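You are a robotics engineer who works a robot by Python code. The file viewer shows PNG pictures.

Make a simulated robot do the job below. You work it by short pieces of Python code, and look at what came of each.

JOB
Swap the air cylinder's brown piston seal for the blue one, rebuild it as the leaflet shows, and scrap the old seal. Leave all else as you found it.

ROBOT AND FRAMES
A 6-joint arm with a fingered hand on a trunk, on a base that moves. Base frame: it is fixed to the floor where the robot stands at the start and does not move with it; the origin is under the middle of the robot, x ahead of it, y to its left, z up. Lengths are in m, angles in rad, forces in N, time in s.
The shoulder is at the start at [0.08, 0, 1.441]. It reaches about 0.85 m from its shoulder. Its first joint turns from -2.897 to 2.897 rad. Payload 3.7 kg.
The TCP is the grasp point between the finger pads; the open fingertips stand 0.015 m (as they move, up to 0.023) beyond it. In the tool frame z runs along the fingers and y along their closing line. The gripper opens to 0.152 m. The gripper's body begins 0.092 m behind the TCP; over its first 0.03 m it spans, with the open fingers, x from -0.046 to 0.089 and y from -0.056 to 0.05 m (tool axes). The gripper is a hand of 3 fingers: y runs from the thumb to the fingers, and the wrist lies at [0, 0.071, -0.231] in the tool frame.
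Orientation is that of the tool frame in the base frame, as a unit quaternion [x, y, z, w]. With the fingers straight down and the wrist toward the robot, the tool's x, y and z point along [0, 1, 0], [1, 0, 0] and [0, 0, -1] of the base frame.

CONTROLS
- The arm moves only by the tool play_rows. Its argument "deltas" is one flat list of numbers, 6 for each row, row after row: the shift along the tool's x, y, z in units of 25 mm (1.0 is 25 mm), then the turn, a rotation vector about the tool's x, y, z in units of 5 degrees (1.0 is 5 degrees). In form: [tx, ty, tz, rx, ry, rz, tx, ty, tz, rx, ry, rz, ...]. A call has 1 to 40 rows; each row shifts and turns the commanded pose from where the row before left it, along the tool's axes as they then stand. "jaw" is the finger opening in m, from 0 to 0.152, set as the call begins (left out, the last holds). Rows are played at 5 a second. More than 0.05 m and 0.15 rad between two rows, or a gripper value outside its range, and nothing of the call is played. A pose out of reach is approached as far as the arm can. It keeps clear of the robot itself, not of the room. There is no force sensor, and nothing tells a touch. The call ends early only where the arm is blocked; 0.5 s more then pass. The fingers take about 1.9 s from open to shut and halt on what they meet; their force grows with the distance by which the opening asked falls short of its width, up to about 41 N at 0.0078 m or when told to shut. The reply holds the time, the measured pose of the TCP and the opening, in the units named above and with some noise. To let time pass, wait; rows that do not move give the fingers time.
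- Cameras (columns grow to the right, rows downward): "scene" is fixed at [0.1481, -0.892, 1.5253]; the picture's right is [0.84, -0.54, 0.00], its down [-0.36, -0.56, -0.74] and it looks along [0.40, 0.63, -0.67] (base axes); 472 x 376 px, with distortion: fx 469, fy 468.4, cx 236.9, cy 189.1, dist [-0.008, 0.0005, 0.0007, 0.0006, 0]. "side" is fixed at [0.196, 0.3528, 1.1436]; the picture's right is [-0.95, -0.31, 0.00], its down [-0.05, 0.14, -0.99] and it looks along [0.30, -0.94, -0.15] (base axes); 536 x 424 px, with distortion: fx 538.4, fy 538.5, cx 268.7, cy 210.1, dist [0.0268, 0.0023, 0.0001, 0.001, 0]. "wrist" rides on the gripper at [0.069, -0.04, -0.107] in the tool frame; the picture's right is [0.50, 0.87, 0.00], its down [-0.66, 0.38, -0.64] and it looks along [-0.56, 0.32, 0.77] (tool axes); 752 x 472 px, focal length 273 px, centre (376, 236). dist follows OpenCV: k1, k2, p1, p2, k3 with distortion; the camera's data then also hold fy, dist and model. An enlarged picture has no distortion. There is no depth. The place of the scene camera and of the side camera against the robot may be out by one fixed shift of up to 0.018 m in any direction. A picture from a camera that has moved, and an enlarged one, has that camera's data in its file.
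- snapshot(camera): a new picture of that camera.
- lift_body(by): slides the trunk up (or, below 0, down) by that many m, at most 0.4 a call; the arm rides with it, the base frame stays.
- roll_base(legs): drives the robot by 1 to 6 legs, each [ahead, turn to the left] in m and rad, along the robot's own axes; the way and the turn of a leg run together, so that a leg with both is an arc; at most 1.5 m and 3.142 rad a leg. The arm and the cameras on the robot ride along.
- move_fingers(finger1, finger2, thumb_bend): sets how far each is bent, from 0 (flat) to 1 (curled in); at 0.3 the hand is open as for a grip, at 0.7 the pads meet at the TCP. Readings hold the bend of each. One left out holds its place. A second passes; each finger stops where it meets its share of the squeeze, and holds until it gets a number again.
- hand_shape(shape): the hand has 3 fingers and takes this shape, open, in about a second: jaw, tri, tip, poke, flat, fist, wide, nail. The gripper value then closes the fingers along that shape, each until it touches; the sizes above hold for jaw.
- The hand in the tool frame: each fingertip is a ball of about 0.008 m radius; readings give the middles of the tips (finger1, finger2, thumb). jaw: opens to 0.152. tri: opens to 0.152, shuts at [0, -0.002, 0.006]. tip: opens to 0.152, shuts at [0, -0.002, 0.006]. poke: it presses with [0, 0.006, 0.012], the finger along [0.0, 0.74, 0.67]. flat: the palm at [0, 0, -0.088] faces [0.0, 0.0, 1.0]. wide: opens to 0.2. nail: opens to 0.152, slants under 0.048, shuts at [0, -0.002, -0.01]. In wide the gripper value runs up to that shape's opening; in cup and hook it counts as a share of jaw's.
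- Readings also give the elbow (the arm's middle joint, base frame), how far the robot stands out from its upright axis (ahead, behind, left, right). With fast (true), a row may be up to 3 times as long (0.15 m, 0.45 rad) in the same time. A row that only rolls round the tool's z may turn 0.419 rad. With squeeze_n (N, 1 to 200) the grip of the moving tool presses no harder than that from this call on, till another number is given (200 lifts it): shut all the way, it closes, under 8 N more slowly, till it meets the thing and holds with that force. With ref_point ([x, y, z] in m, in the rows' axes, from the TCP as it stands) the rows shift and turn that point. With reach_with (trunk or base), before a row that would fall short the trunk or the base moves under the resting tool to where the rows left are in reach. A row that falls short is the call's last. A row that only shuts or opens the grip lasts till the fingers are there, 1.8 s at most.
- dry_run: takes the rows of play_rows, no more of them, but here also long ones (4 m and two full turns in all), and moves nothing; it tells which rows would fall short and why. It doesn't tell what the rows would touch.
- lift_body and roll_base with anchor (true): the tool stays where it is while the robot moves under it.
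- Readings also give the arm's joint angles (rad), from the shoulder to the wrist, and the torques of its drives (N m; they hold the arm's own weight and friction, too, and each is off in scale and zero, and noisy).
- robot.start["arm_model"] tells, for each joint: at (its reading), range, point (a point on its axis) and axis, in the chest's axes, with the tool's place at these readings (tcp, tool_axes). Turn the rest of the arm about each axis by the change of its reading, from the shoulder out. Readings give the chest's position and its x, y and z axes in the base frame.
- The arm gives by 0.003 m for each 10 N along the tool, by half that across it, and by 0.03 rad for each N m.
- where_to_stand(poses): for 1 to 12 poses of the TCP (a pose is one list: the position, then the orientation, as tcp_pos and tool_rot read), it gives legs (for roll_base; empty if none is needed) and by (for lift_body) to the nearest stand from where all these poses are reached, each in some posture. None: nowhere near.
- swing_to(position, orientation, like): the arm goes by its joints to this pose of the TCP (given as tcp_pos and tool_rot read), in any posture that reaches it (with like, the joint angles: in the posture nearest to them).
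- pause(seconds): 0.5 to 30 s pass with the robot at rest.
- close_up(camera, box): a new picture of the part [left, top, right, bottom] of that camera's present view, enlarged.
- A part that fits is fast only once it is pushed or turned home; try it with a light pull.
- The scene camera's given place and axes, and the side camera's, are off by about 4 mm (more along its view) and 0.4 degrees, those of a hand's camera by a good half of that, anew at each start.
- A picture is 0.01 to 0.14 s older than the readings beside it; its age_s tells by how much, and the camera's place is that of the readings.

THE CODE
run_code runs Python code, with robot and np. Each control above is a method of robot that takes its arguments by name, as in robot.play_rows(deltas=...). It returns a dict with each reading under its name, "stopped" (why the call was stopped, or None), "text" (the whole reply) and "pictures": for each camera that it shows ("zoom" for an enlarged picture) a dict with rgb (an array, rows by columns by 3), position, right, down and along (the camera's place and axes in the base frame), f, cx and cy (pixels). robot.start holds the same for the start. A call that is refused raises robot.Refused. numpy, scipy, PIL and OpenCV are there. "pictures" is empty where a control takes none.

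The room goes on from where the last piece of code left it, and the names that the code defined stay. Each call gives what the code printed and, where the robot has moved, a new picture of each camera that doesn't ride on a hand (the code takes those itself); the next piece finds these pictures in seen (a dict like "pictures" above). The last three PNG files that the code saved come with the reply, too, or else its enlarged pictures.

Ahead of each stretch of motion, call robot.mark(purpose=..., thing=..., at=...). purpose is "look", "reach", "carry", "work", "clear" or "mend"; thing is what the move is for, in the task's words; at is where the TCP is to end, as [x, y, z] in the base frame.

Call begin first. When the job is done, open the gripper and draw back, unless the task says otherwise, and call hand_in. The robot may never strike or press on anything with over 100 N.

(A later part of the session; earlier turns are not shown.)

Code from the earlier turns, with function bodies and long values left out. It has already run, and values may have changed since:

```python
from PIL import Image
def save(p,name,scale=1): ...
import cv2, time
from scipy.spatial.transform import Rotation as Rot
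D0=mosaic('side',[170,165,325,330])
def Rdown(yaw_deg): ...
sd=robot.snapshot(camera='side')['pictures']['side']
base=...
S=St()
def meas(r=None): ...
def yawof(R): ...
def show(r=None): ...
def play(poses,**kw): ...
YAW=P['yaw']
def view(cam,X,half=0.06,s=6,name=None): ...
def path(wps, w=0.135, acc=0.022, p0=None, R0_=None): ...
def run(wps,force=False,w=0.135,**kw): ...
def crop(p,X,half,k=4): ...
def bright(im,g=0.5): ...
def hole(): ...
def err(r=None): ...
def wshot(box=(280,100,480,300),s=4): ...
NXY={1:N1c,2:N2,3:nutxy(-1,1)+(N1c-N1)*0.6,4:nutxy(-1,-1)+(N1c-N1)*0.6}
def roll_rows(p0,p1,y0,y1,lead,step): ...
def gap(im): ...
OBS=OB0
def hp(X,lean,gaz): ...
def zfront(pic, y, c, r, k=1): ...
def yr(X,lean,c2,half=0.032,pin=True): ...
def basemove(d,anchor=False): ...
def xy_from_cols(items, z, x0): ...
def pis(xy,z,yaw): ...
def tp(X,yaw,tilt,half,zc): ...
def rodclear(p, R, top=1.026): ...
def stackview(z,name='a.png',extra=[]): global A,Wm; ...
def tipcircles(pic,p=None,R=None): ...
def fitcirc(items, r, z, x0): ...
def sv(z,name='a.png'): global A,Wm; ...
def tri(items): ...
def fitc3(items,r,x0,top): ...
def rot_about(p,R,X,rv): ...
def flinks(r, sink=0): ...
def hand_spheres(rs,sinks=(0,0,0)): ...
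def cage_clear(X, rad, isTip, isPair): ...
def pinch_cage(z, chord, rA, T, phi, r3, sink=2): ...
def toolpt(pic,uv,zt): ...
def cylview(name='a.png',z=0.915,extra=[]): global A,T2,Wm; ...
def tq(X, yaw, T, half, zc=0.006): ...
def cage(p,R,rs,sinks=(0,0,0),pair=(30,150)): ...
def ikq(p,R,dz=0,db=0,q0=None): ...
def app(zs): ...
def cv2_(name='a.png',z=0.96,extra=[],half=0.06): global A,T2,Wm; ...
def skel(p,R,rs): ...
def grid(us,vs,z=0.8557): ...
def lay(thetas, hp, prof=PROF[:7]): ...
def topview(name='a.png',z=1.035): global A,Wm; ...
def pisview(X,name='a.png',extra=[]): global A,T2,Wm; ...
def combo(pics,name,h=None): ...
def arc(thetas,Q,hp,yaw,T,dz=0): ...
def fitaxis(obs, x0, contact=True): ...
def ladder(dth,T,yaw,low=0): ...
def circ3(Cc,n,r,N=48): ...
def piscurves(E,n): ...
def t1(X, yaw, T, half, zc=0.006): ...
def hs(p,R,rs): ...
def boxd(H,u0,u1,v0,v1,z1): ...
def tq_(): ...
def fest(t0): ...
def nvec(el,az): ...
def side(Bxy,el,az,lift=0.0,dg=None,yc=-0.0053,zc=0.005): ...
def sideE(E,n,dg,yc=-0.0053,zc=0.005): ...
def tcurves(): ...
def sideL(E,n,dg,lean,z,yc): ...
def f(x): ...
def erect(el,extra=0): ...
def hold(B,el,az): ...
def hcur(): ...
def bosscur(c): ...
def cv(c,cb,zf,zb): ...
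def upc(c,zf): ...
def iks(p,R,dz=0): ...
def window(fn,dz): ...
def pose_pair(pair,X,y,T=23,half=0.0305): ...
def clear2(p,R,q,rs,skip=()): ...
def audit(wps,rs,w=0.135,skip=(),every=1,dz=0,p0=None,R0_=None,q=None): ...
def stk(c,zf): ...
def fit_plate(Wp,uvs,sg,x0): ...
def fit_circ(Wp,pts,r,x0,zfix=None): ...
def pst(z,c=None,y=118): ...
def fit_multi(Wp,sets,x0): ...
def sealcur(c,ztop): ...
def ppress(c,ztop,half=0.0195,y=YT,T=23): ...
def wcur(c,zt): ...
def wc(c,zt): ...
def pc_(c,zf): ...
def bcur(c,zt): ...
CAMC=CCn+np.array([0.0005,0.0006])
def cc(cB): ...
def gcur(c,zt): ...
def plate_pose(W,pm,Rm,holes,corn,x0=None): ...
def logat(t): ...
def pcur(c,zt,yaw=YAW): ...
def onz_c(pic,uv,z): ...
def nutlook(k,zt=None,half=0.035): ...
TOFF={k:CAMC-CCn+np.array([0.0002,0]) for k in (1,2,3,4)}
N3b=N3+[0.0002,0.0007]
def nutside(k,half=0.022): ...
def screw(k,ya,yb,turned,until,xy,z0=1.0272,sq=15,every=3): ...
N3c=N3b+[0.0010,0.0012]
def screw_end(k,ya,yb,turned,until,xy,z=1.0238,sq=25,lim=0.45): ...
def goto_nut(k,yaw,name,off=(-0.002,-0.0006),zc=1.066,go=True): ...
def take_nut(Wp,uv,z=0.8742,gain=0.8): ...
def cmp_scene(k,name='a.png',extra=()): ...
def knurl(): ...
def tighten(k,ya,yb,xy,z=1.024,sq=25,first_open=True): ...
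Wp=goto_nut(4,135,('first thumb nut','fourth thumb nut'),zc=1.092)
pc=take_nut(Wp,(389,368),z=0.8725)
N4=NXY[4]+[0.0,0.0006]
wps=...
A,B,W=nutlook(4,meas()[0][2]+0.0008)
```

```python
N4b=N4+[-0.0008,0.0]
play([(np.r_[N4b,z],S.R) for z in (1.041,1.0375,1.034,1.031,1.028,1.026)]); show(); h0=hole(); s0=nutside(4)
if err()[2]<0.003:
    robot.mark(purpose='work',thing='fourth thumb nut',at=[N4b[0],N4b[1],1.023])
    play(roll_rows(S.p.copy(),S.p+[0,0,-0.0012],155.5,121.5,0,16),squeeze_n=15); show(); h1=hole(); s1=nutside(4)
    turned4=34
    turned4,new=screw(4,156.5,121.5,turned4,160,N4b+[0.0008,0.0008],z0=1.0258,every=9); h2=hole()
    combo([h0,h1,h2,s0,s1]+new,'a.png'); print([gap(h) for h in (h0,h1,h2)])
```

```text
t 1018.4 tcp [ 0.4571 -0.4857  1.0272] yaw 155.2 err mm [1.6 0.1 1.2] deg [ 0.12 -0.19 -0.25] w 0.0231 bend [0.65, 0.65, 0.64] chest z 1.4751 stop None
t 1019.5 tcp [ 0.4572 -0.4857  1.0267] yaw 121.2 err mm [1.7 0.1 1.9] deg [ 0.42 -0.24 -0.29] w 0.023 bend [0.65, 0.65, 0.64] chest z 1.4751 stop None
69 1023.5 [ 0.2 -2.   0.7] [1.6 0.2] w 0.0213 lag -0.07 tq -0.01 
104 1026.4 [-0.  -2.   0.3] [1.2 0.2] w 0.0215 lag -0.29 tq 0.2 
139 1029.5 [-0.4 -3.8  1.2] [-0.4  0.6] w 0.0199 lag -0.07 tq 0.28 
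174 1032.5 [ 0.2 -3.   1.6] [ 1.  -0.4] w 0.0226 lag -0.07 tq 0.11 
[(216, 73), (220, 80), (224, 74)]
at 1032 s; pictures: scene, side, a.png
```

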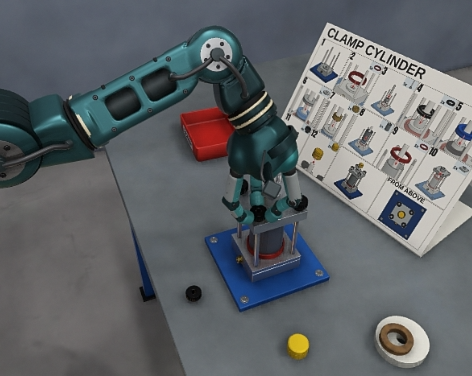

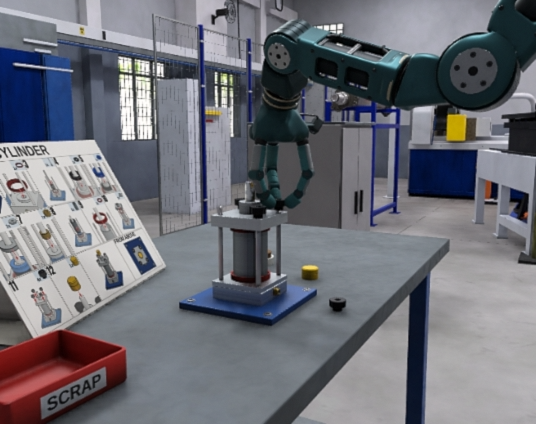

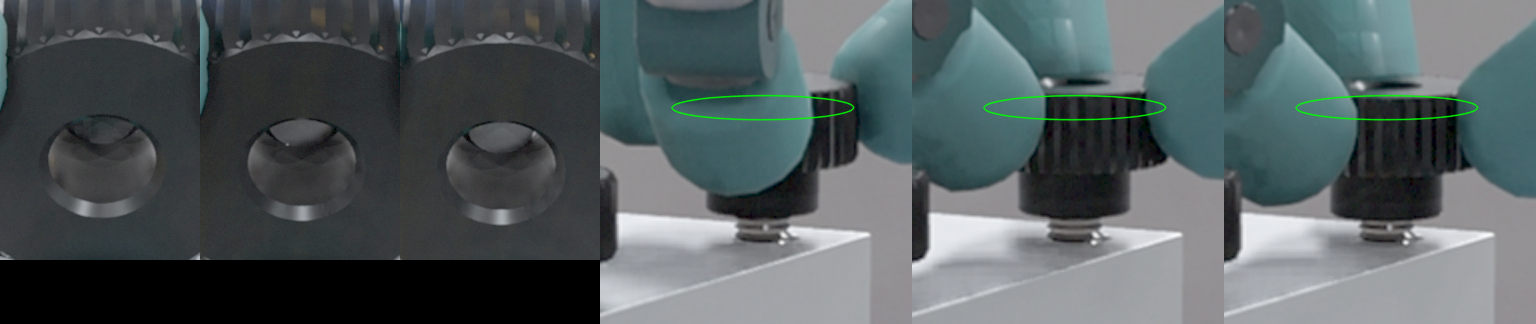

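```python
N4c=N4b+[0.0004,0.0012]
turned4,new=screw(4,156.5,121.5,turned4,1100,N4c,z0=1.0256,every=7); h3=hole(); print(gap(h3))
def cmp_side(k,name='a.png'):
    X=np.r_[NXY[k]+TOFF[k],1.016]; A=view('side',X,0.028)
    ims=[np.array(bright(crop(p,X,70,5))) for p in (D0,A)]
    for im in ims:
        for y in range(0,700,50): im[y,::6]=(0,255,0)
    combo([Image.fromarray(i) for i in ims],name); return A
cmp_side(4); combo(new,'b.png')
```

```text
209 1035.6 [ 0.7 -2.4  1.1] [ 1.5 -1.1] w 0.021 lag -0.29 tq -0.08 
244 1038.7 [-0.6 -3.7  0.4] [ 1.8 -1.2] w 0.0224 lag 0.08 tq -0.02 
279 1041.8 [-0.5 -0.9  1.1] [ 1.3 -2.1] w 0.023 lag -0.40 tq -0.1 
314 1044.9 [ 0.4 -2.3  0.6] [ 2.2 -0.5] w 0.0224 lag 0.08 tq -0.1 
349 1048.0 [ 0.7 -2.1  1.1] [ 1.5 -1. ] w 0.0205 lag -0.07 tq 0.0 
384 1051.1 [-0.4 -2.7  0. ] [ 1.  -1.2] w 0.0201 lag -0.07 tq 0.04 
419 1054.3 [-0.3 -3.5  1.7] [0.6 0.5] w 0.0209 lag -0.07 tq 0.09 
454 1057.3 [ 0.1 -2.9  1.2] [ 1.1 -0. ] w 0.0218 lag -0.18 tq 0.0 
489 1060.6 [ 0.4 -1.1  2. ] [ 1.  -1.3] w 0.0206 lag -0.29 tq -0.05 
524 1063.7 [ 0.8 -2.  -0.2] [ 1.1 -1.4] w 0.0194 lag -0.07 tq 0.0 
559 1066.9 [-0.1 -2.7  0.3] [ 0.6 -0.3] w 0.0215 lag -0.29 tq 0.09 
594 1070.0 [ 0.3 -2.7  2. ] [ 1.  -0.1] w 0.0216 lag -0.18 tq 0.0 
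629 1073.2 [-0.4 -2.7  1.3] [ 0.2 -0.9] w 0.0225 lag -0.29 tq 0.16 
664 1076.4 [ 0.8 -2.2  1.5] [0.7 0.3] w 0.0212 lag -0.07 tq 0.08 
699 1079.6 [ 1.4 -3.3  0.9] [ 0.2 -0.9] w 0.0208 lag -0.07 tq 0.02 
734 1083.0 [-0.4 -2.   0.4] [ 0.1 -0.7] w 0.0209 lag 0.08 tq 0.23 
769 1086.1 [-0.3 -3.2  0.8] [ 0.3 -0. ] w 0.0198 lag -0.07 tq 0.2 
804 1089.6 [-0.3 -2.3  0.8] [ 1.  -0.7] w 0.0206 lag 0.19 tq 0.24 
839 1092.6 [ 0.6 -1.4 -0.6] [ 0.4 -0.3] w 0.02 lag -0.29 tq -0.07 
874 1095.6 [-0.7 -3.1  0.4] [0.5 0.2] w 0.0197 lag -0.18 tq 0.07 
909 1098.6 [-0.8 -2.2  0.8] [ 0.8 -0.9] w 0.0228 lag -0.29 tq 0.31 
944 1101.9 [-0.8 -1.9 -0.5] [ 0.8 -0.6] w 0.0236 lag -0.07 tq 0.22 
979 1105.5 [ 0.1 -2.4 -0.5] [-0.7  0. ] w 0.022 lag -0.29 tq 0.12 
1014 1108.5 [ 0.9 -1.5  0.2] [ 1.6 -0.7] w 0.023 lag -0.03 tq -0.08 
1049 1111.6 [ 0.1 -2.3  0. ] [ 1.1 -1.1] w 0.0218 lag -0.07 tq -0.15 
1084 1114.6 [ 0.6 -1.2  0.1] [ 1.5 -1.1] w 0.0214 lag -0.07 tq 0.01 
1119 1117.8 [-0.6 -2.8 -0.5] [0.7 0.1] w 0.0202 lag -0.07 tq -0.03 
(187, 50)
at 1118 s; pictures: scene, side, a.png, b.png
```

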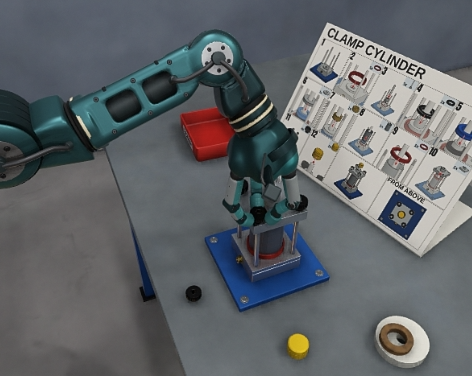

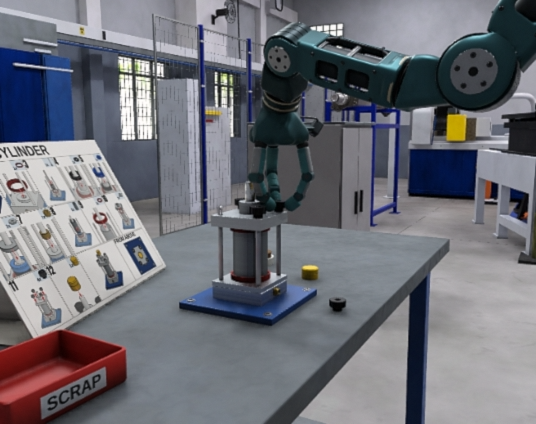

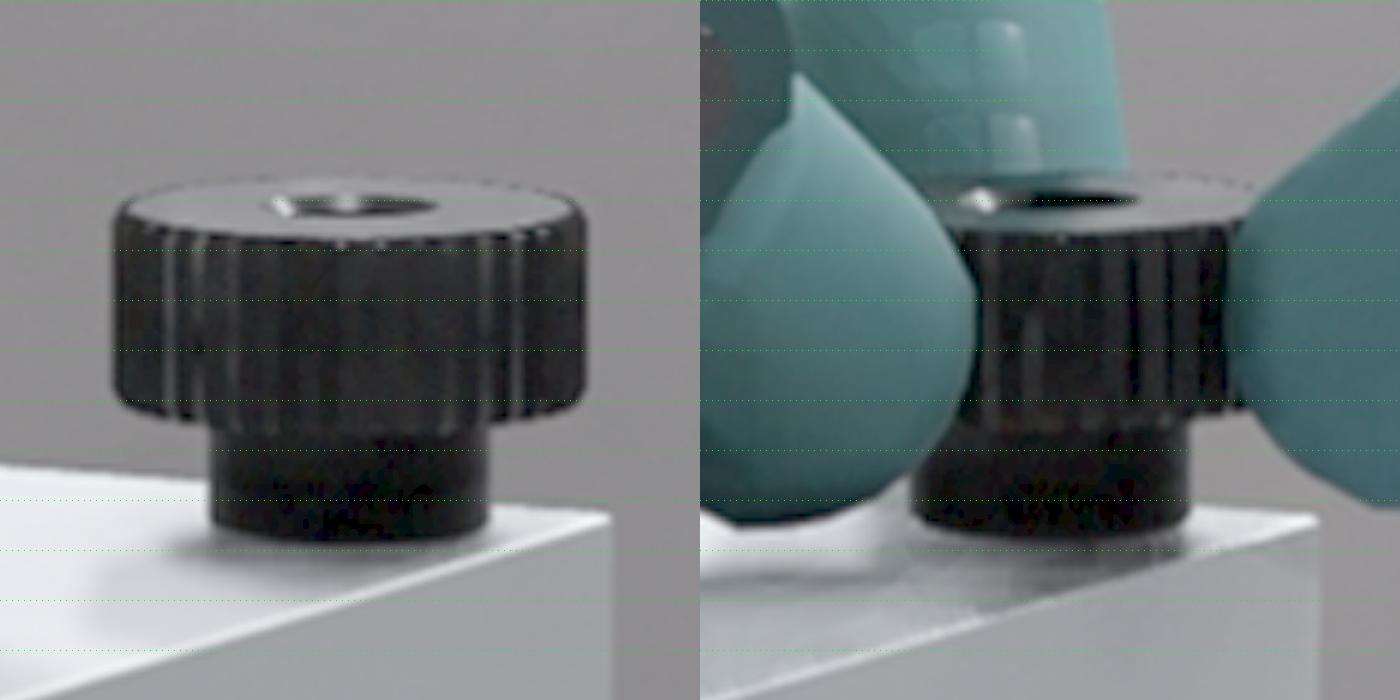

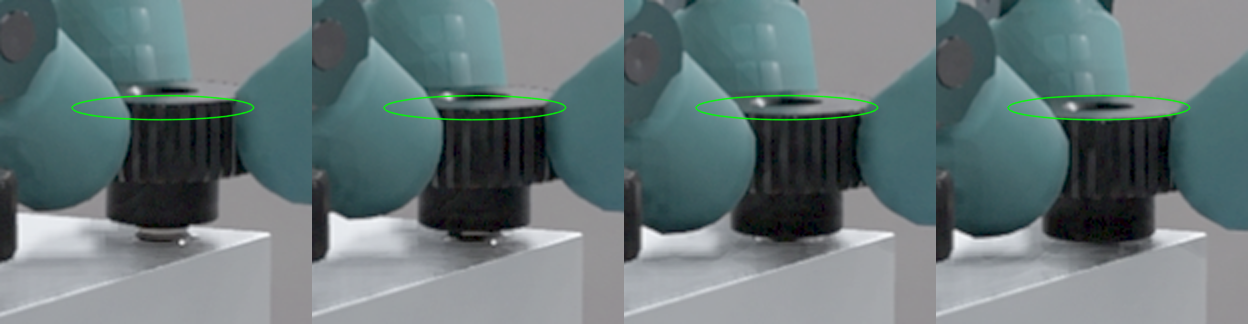

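```python
turned4,new,hs4=screw_end(4,156.5,121.5,turned4,1220,N4c,z=1.0218,sq=20)
cmp_side(4); print([gap(h) for h in hs4])
```

```text
1154 1120.9 [-0.8 -2.2 -0.5] [ 1.  -1.2] w 0.0223 lag -0.29 tq 0.23 
1189 1124.2 [ 1.  -2.4 -0.5] [ 0.4 -0.4] w 0.0217 lag -0.18 tq -0.05 
1224 1127.8 [-0.  -1.9 -1.1] [ 1.8 -0.6] w 0.0219 lag -0.07 tq 0.2 
[(227, 52), (234, 50), (233, 50)]
at 1128 s; pictures: scene, side, a.png
```

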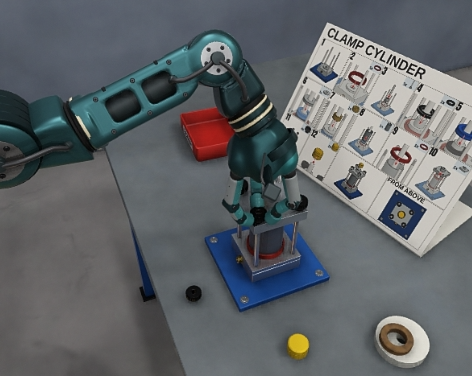

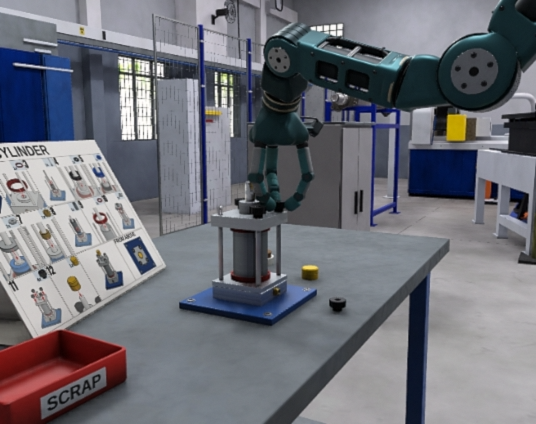

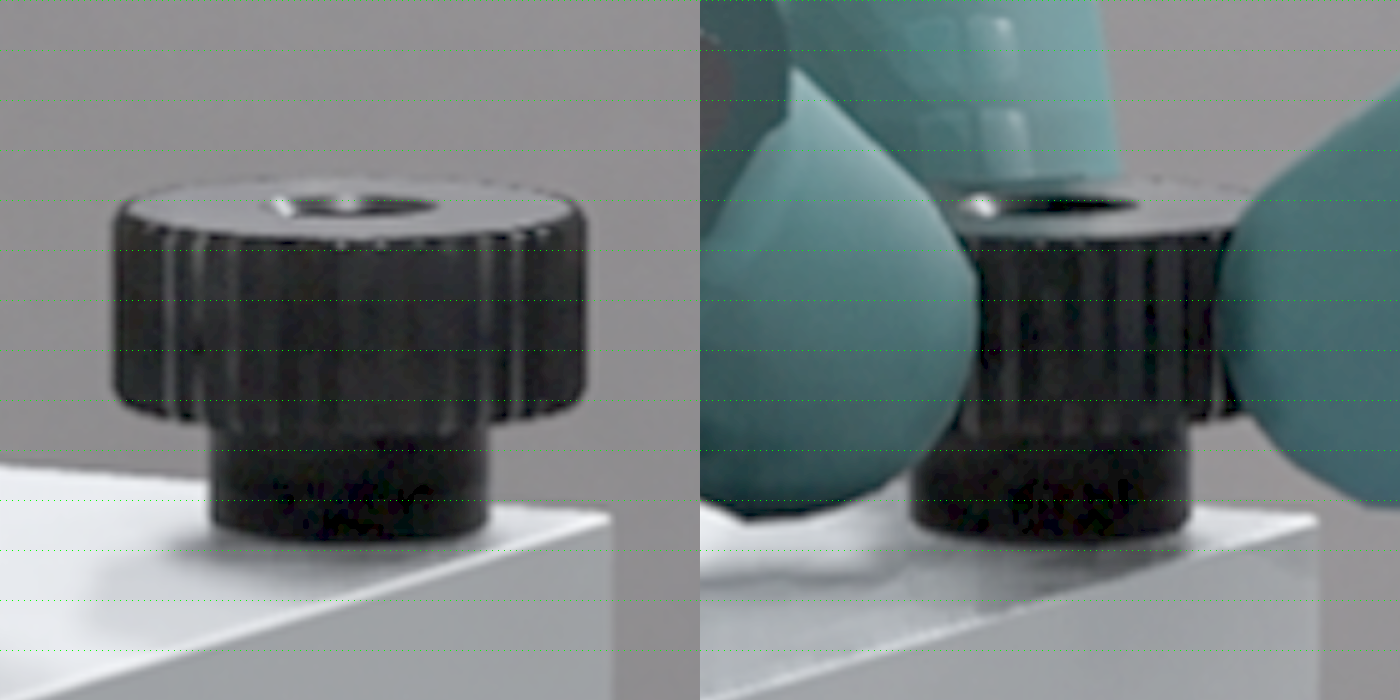

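```python
turned4,new,hs4=screw_end(4,156.5,121.5,turned4,1250,N4c,z=1.0218,sq=25)
k0,k1=tighten(4,156.5,124,N4c,z=1.0216,sq=25); turned4+=32
cmp_side(4); combo([k0.resize((680,640)),k1.resize((680,640))],'b.png')
```

```text
1259 1135.7 [-0.5 -2.2 -1.2] [ 0.6 -1.8] w 0.0217 lag 0.19 tq -0.07 
1141.0 [-0.4 -2.4 -1.3] w 0.021 lag -0.17 tq -0.09 0.06  [[0.0163, 0.0092, 0.0047], [-0.0142, 0.0076, 0.0059], [0.0001, -0.017, 0.0046]]
at 1141 s; pictures: scene, side, a.png, b.png
```

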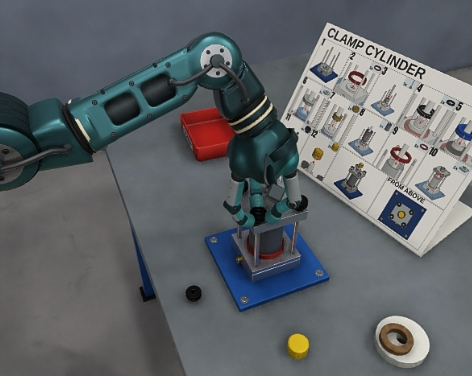

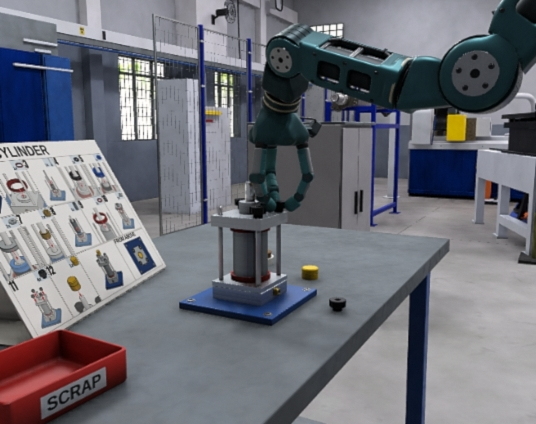

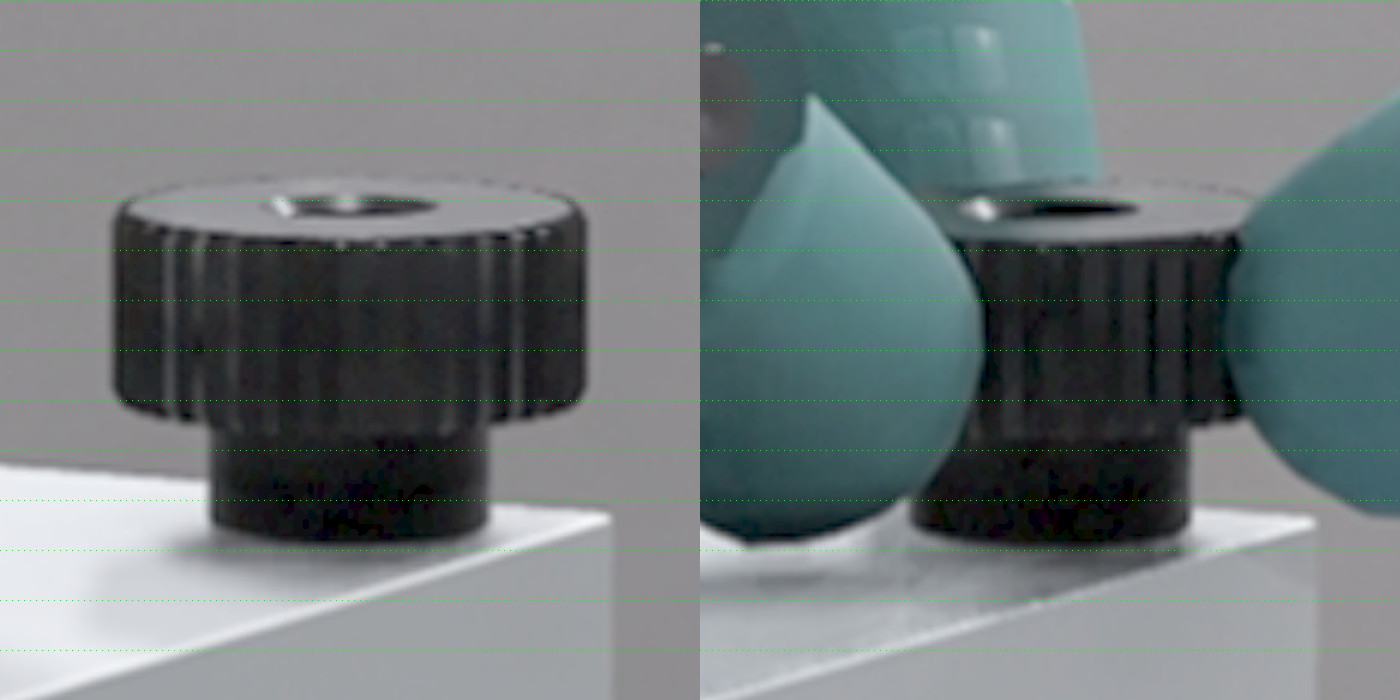

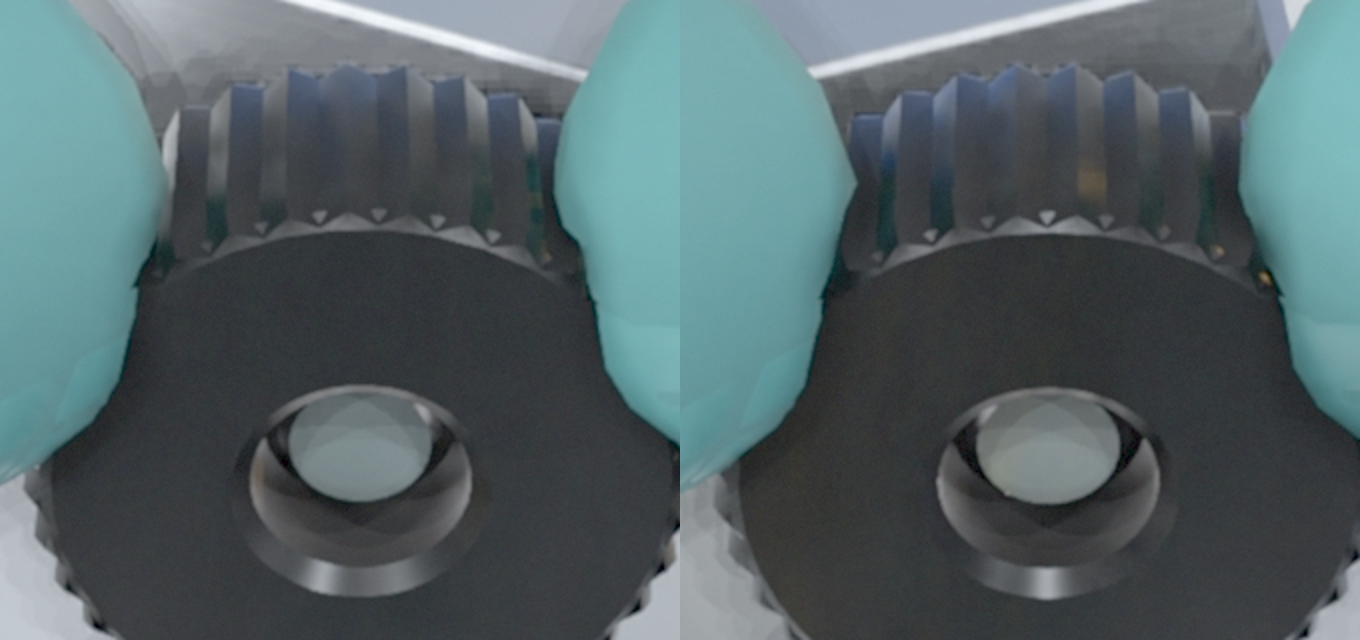

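```python
OBS.pop('nut4',None)
p1=S.p+[0,0,0.001]; R1=S.R.copy()
N3d=N3b+[0.0004,0.0006]
wps=[(np.r_[p1[:2]+[-0.003,0],1.062],Rdown(126),0.018,0.02),(np.r_[0.5*(p1[:2]+N3d)+[-0.018,0.003],1.082],Rdown(110),0.025,0.025),(np.r_[N3d+[-0.002,0.002],1.062],Rdown(96),0.018,0.025),(np.r_[N3d,1.0228],Rdown(96),0,0.014)]
for p,R in path(wps,p0=p1,R0_=R1): print((p*1000).round(),round(yawof(R)),cage(p,R,[24]*3)['rod'])
Q=audit(wps,[0.024]*3,p0=p1,R0_=R1)
```

```text
[ 455. -485. 1039.] 125 9.3
[ 453. -482. 1058.] 124 13.4
[ 449. -468. 1071.] 119 20.1
[ 448. -452. 1077.] 112 27.7
[ 454. -435. 1074.] 104 20.9
[ 464. -421. 1063.] 98 12.8
[ 468. -416. 1048.] 96 7.1
[ 469. -417. 1035.] 96 5.6
[ 469. -417. 1023.] 96 5.1
9 rows cyl-1 cyl17 rod29 rod33 rod30 cyl23 cyl8 cyl-6 cyl-17
q range [-0.32  0.56  0.    1.09 -0.7  -1.75 -2.43] [-0.15  0.69  0.    1.48 -0.48 -1.43 -1.78] max step 0.15
at 1141 s; pictures: none, as the robot has not moved
```

```python
pl=[(p1,R1)]*2+path(wps,p0=p1,R0_=R1)
robot.mark(purpose='reach',thing='third thumb nut',at=[N3d[0],N3d[1],1.0228])
play(pl,jaw=0.033); show()
robot.mark(purpose='work',thing='third thumb nut',at=[N3c[0],N3c[1],1.0228])
kk=knurl(); kk.save('b.png')
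```

```text
t 1144.4 tcp [ 0.4699 -0.4179  1.022 ] yaw 96.0 err mm [ 0.5 -0.7 -0.8] deg [ 0.23  0.01 -0.04] w 0.035 bend [0.61, 0.61, 0.61] chest z 1.4766 stop None
at 1144 s; pictures: scene, side, b.png
```

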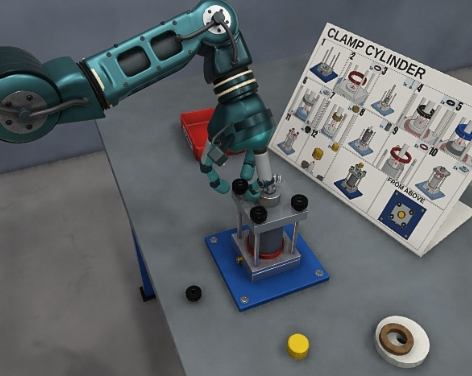

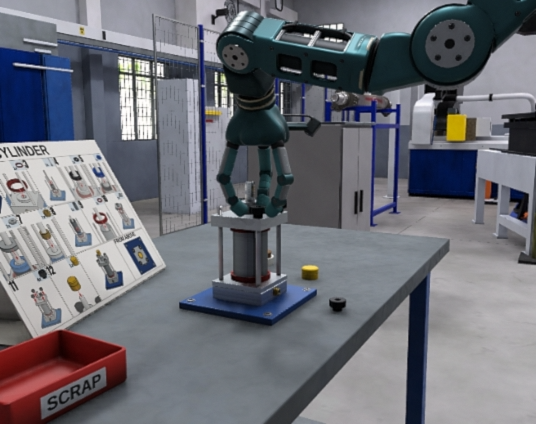

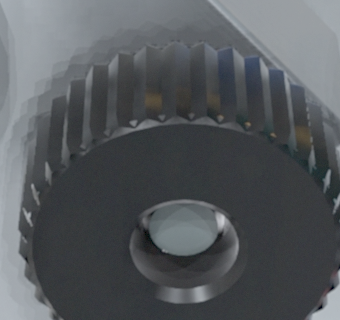

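```python
play([(S.p,S.R)]*2,jaw=0.0,squeeze_n=25); k0=knurl(); t0=S.r['joint torques'][-1]
play(roll_rows(S.p.copy(),np.r_[N3c,1.0228],96,44,0,12)); k1=knurl(); show(); print(t0,S.r['joint torques'][-1],S.r['fingertips'])
cmp_side(3); combo([k0.resize((680,640)),k1.resize((680,640))],'b.png')
```

```text
t 1147.7 tcp [ 0.4696 -0.4176  1.0216] yaw 43.7 err mm [-0.4 -1.  -1.2] deg [ 0.04  0.11 -0.31] w 0.0221 bend [0.65, 0.66, 0.64] chest z 1.4771 stop None
0.07 0.37 [[0.0154, 0.0093, 0.0055], [-0.0153, 0.0093, 0.0054], [-0.0004, -0.0179, 0.0055]]
at 1148 s; pictures: scene, side, a.png, b.png
```

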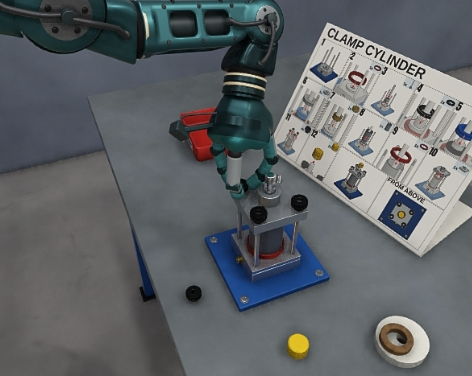

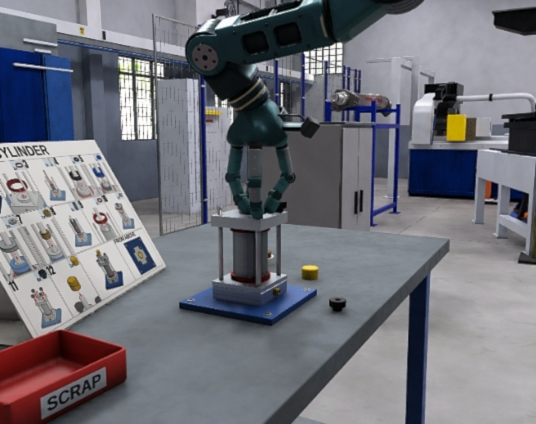

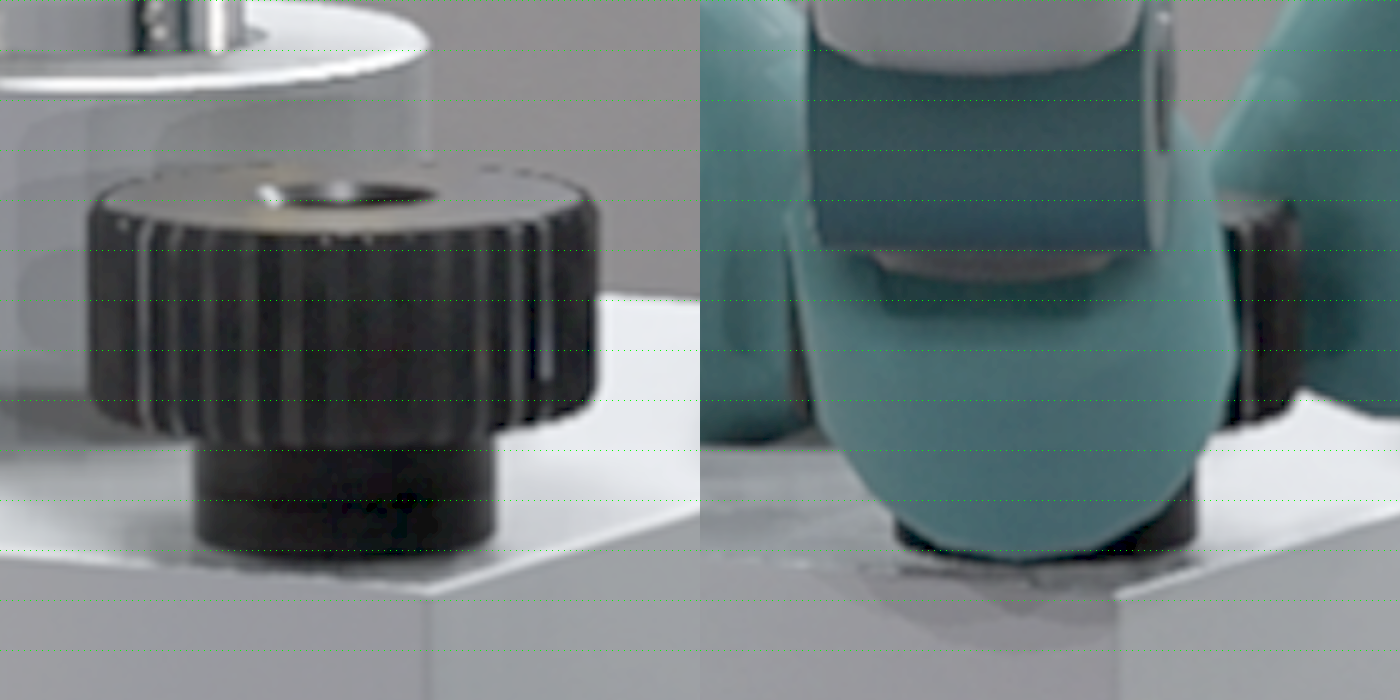

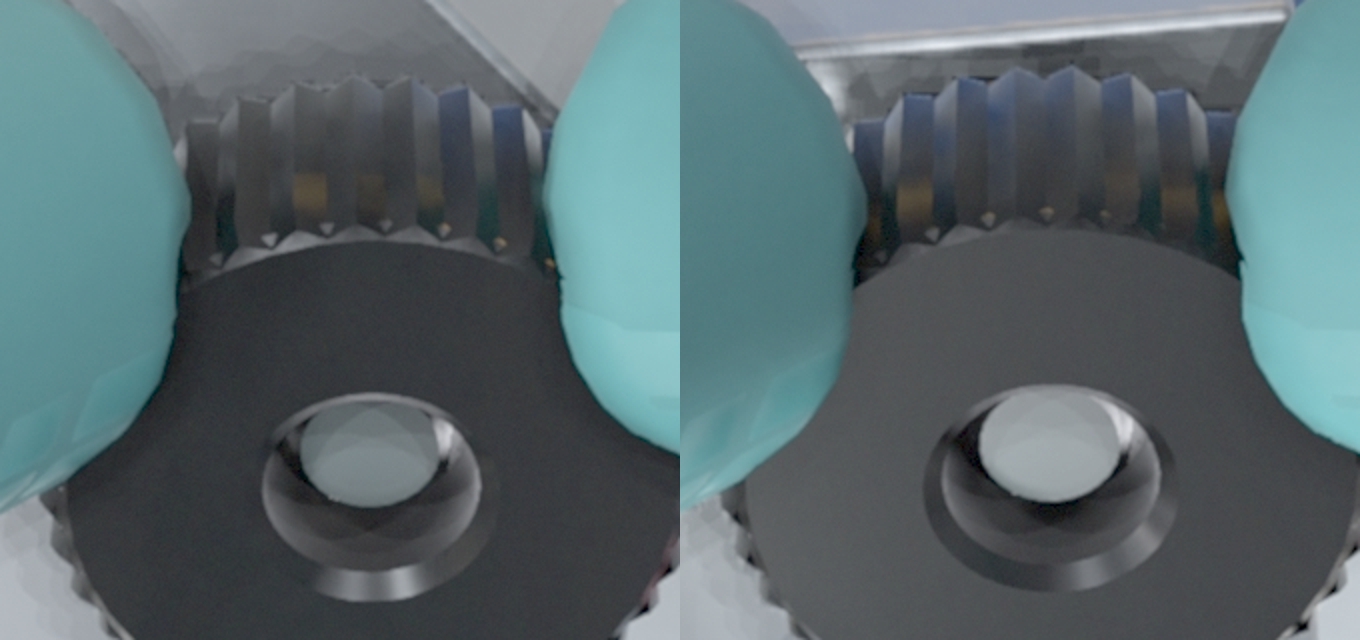

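```python
def avg_read(n=30):
    T=[];Y=[];Q=[]
    for i in range(n):
        r=robot.close_up(camera='wrist',box=[340,190,420,240])
        if 'joint torques' not in r: print(r.keys()); break
        T.append(r['joint torques']); Y.append(np.degrees(Rot.from_matrix(meas(r)[1]@S.R.T).as_rotvec())[2]); Q.append(r['joint angles'])
    T=np.array(T); print(r['time_s'],'tq',T.mean(0).round(3),'sd',T.std(0).round(2),'lag %.3f sd %.2f'%(np.mean(Y),np.std(Y))); return T.mean(0)
T=avg_read(); Image.new('RGB',(8,8)).save('a.png')
base=[(r_['joint torques'][-1],np.degrees(Rot.from_matrix(meas(r_)[1]@R_.T).as_rotvec())[2]) for p_,R_,r_ in S.log if 826<r_['time_s']<891 and abs(yawof(R_)-44)<0.1]
print(len(base),np.mean(base,0),np.std(base,0))
```

```text
dict_keys(['stopped', 'text', '9.40 times; it has an f, cx and cy of its own', 'pictures'])
Traceback (most recent call last):
  File "code334", line 8, in <module>
    T=avg_read(); Image.new('RGB',(8,8)).save('a.png')
  File "code334", line 7, in avg_read
    T=np.array(T); print(r['time_s'],'tq',T.mean(0).round(3),'sd',T.std(0).round(2),'lag %.3f sd %.2f'%(np.mean(Y),np.std(Y))); return T.mean(0)
                         ~^^^^^^^^^^
KeyError: 'time_s'
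at 1148 s; pictures: 2669_zoom.png
```

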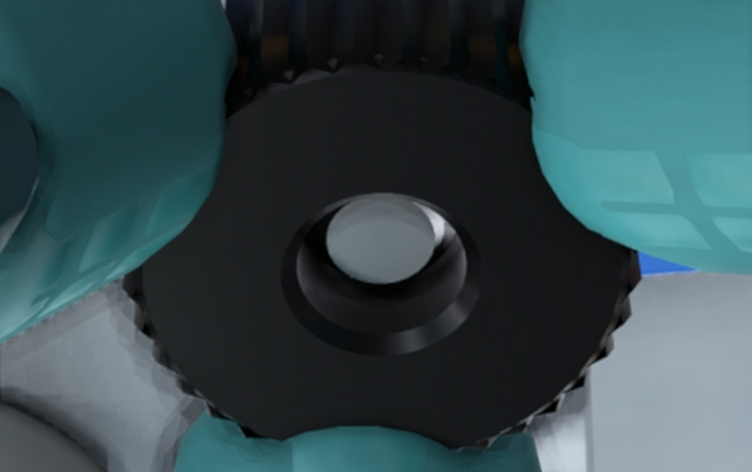

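```python
k0,k1=tighten(3,96,44,N3b+[0.0006,0.0008],z=1.0228,sq=25)
cmp_side(3); combo([k0.resize((680,640)),k1.resize((680,640))],'b.png')
```

```text
1153.3 [-0.2 -2.7 -0.8] w 0.022 lag 0.20 tq 0.12 0.01  [[0.0174, 0.0095, 0.0063], [-0.0144, 0.0076, 0.0045], [-0.0003, -0.0168, 0.0055]]
at 1153 s; pictures: scene, side, a.png, b.png
```

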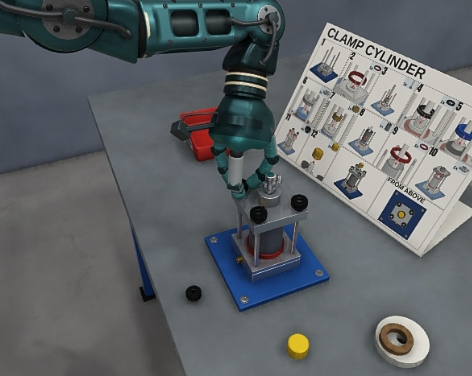

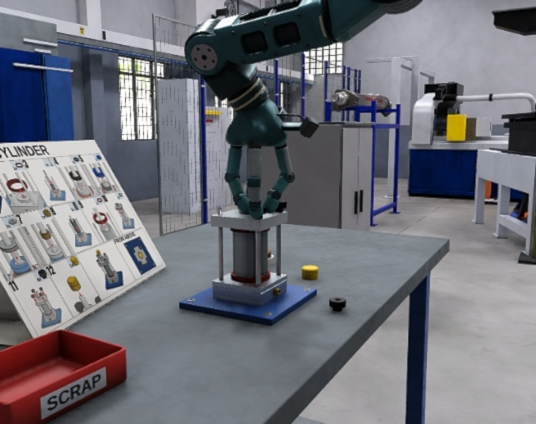

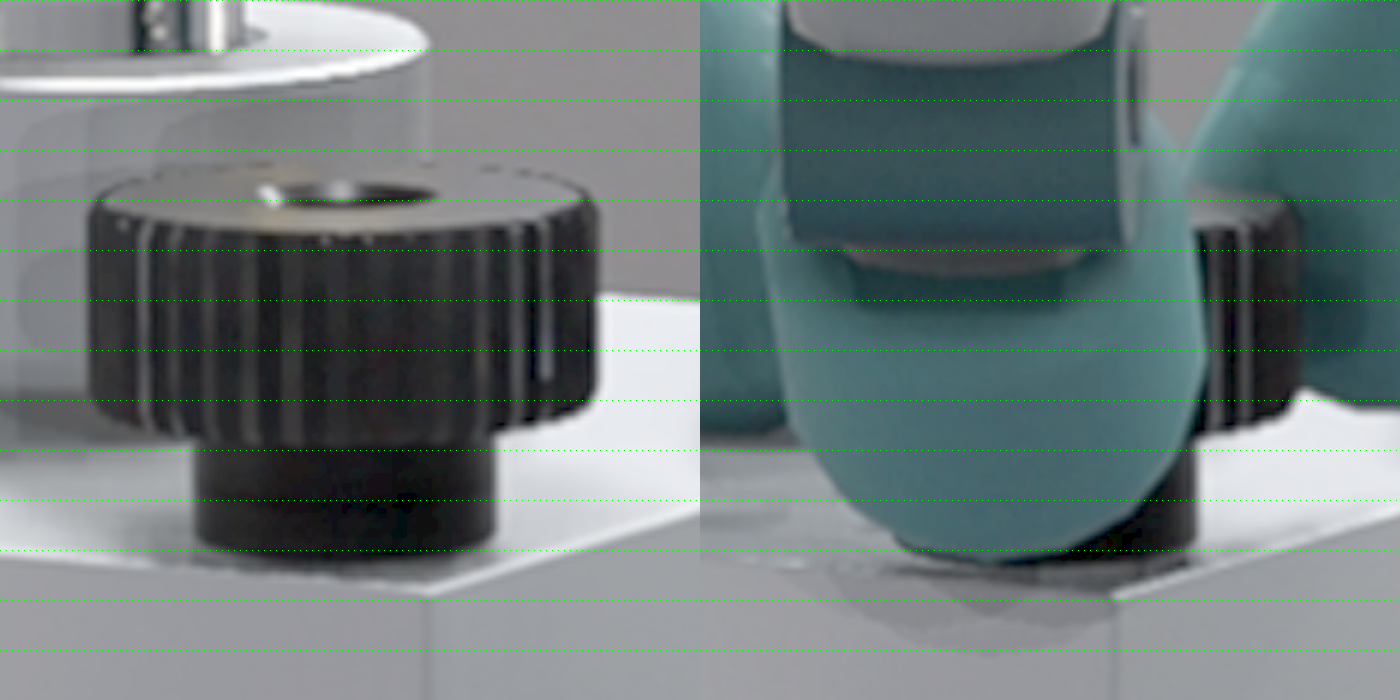

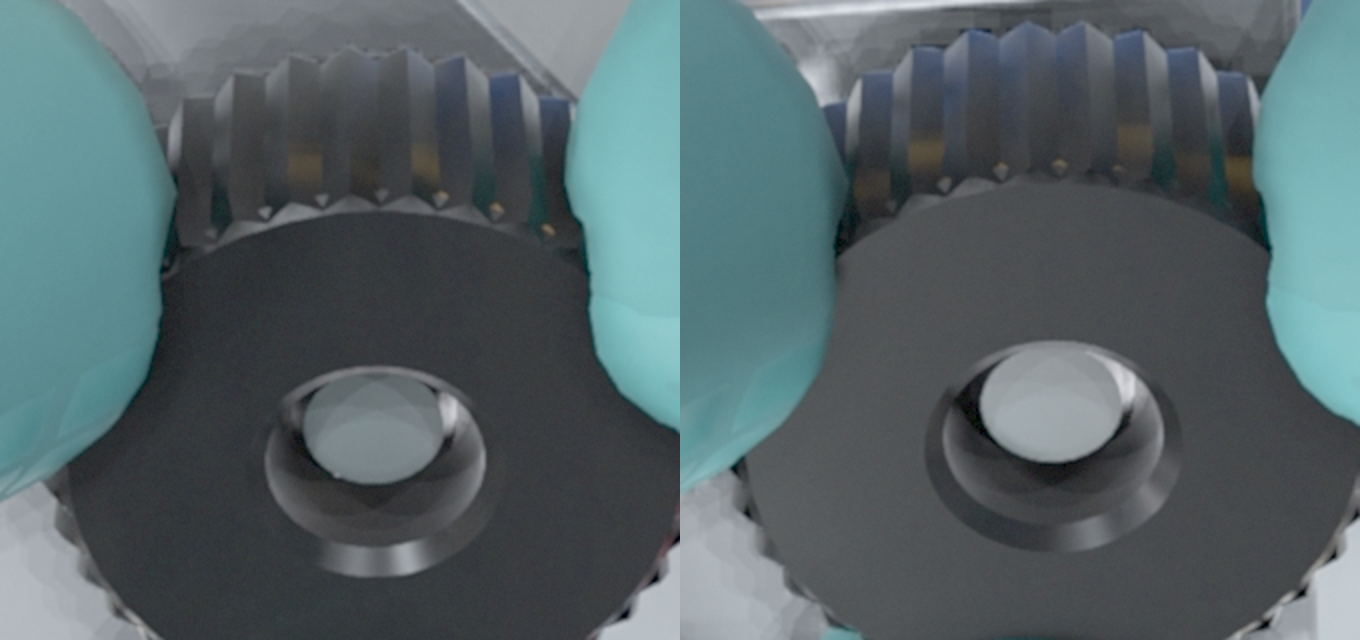

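```python
X=np.r_[CAMC,0.955]; A=view('side',X,0.085,6)
def pair(p0,p1,X,half,k,step=50):
    ims=[np.array(crop(p,X,half,k)) for p in (p0,p1)]
    for im in ims:
        for y in range(0,im.shape[0],step): im[y,::8]=(0,255,0)
    return [Image.fromarray(i) for i in ims]
combo(pair(D0,A,np.r_[CAMC,0.99],240,2),'a.png'); combo(pair(D0,A,np.r_[CAMC,0.905],240,2),'b.png')
def edge_y(p,X,w=6,h=9):
    g=np.array(crop(p,X,20,4).convert('L')).astype(float); col=g[80-4*h:80+4*h,80-4*w:80+4*w].mean(1); d=np.abs(np.gradient(cv2.GaussianBlur(col[:,None],(0,0),2)[:,0])); i=np.argmax(d); s=slice(max(0,i-6),i+7); return (np.arange(len(d))[s]*d[s]).sum()/d[s].sum()/4
Rz=Rot.from_euler('z',YAW).as_matrix(); C=np.r_[CAMC,0]
vd=np.r_[(sd['position'][:2]-CAMC)/np.linalg.norm(sd['position'][:2]-CAMC),0]
for n_,P in {'plate bot u+':C+Rz@[0.04,0.0455,0.9885],'plate bot mid':C+Rz@[0.015,0.0455,0.9885],'plate bot v-':C+Rz@[-0.0455,-0.04,0.9885],'gasket bot':C+0.0327*vd+[0,0,0.980],'gasket side':C+Rz@[0.02,0.0258,0.980]}.items():
    print(n_,round((edge_y(A,P)-edge_y(D0,P))/3.75,2),'mm lower')
```

```text
plate bot u+ 0.09 mm lower
plate bot mid 0.18 mm lower
plate bot v- 0.39 mm lower
gasket bot 0.12 mm lower
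gasket side 0.01 mm lower
at 1153 s; pictures: a.png, b.png
```

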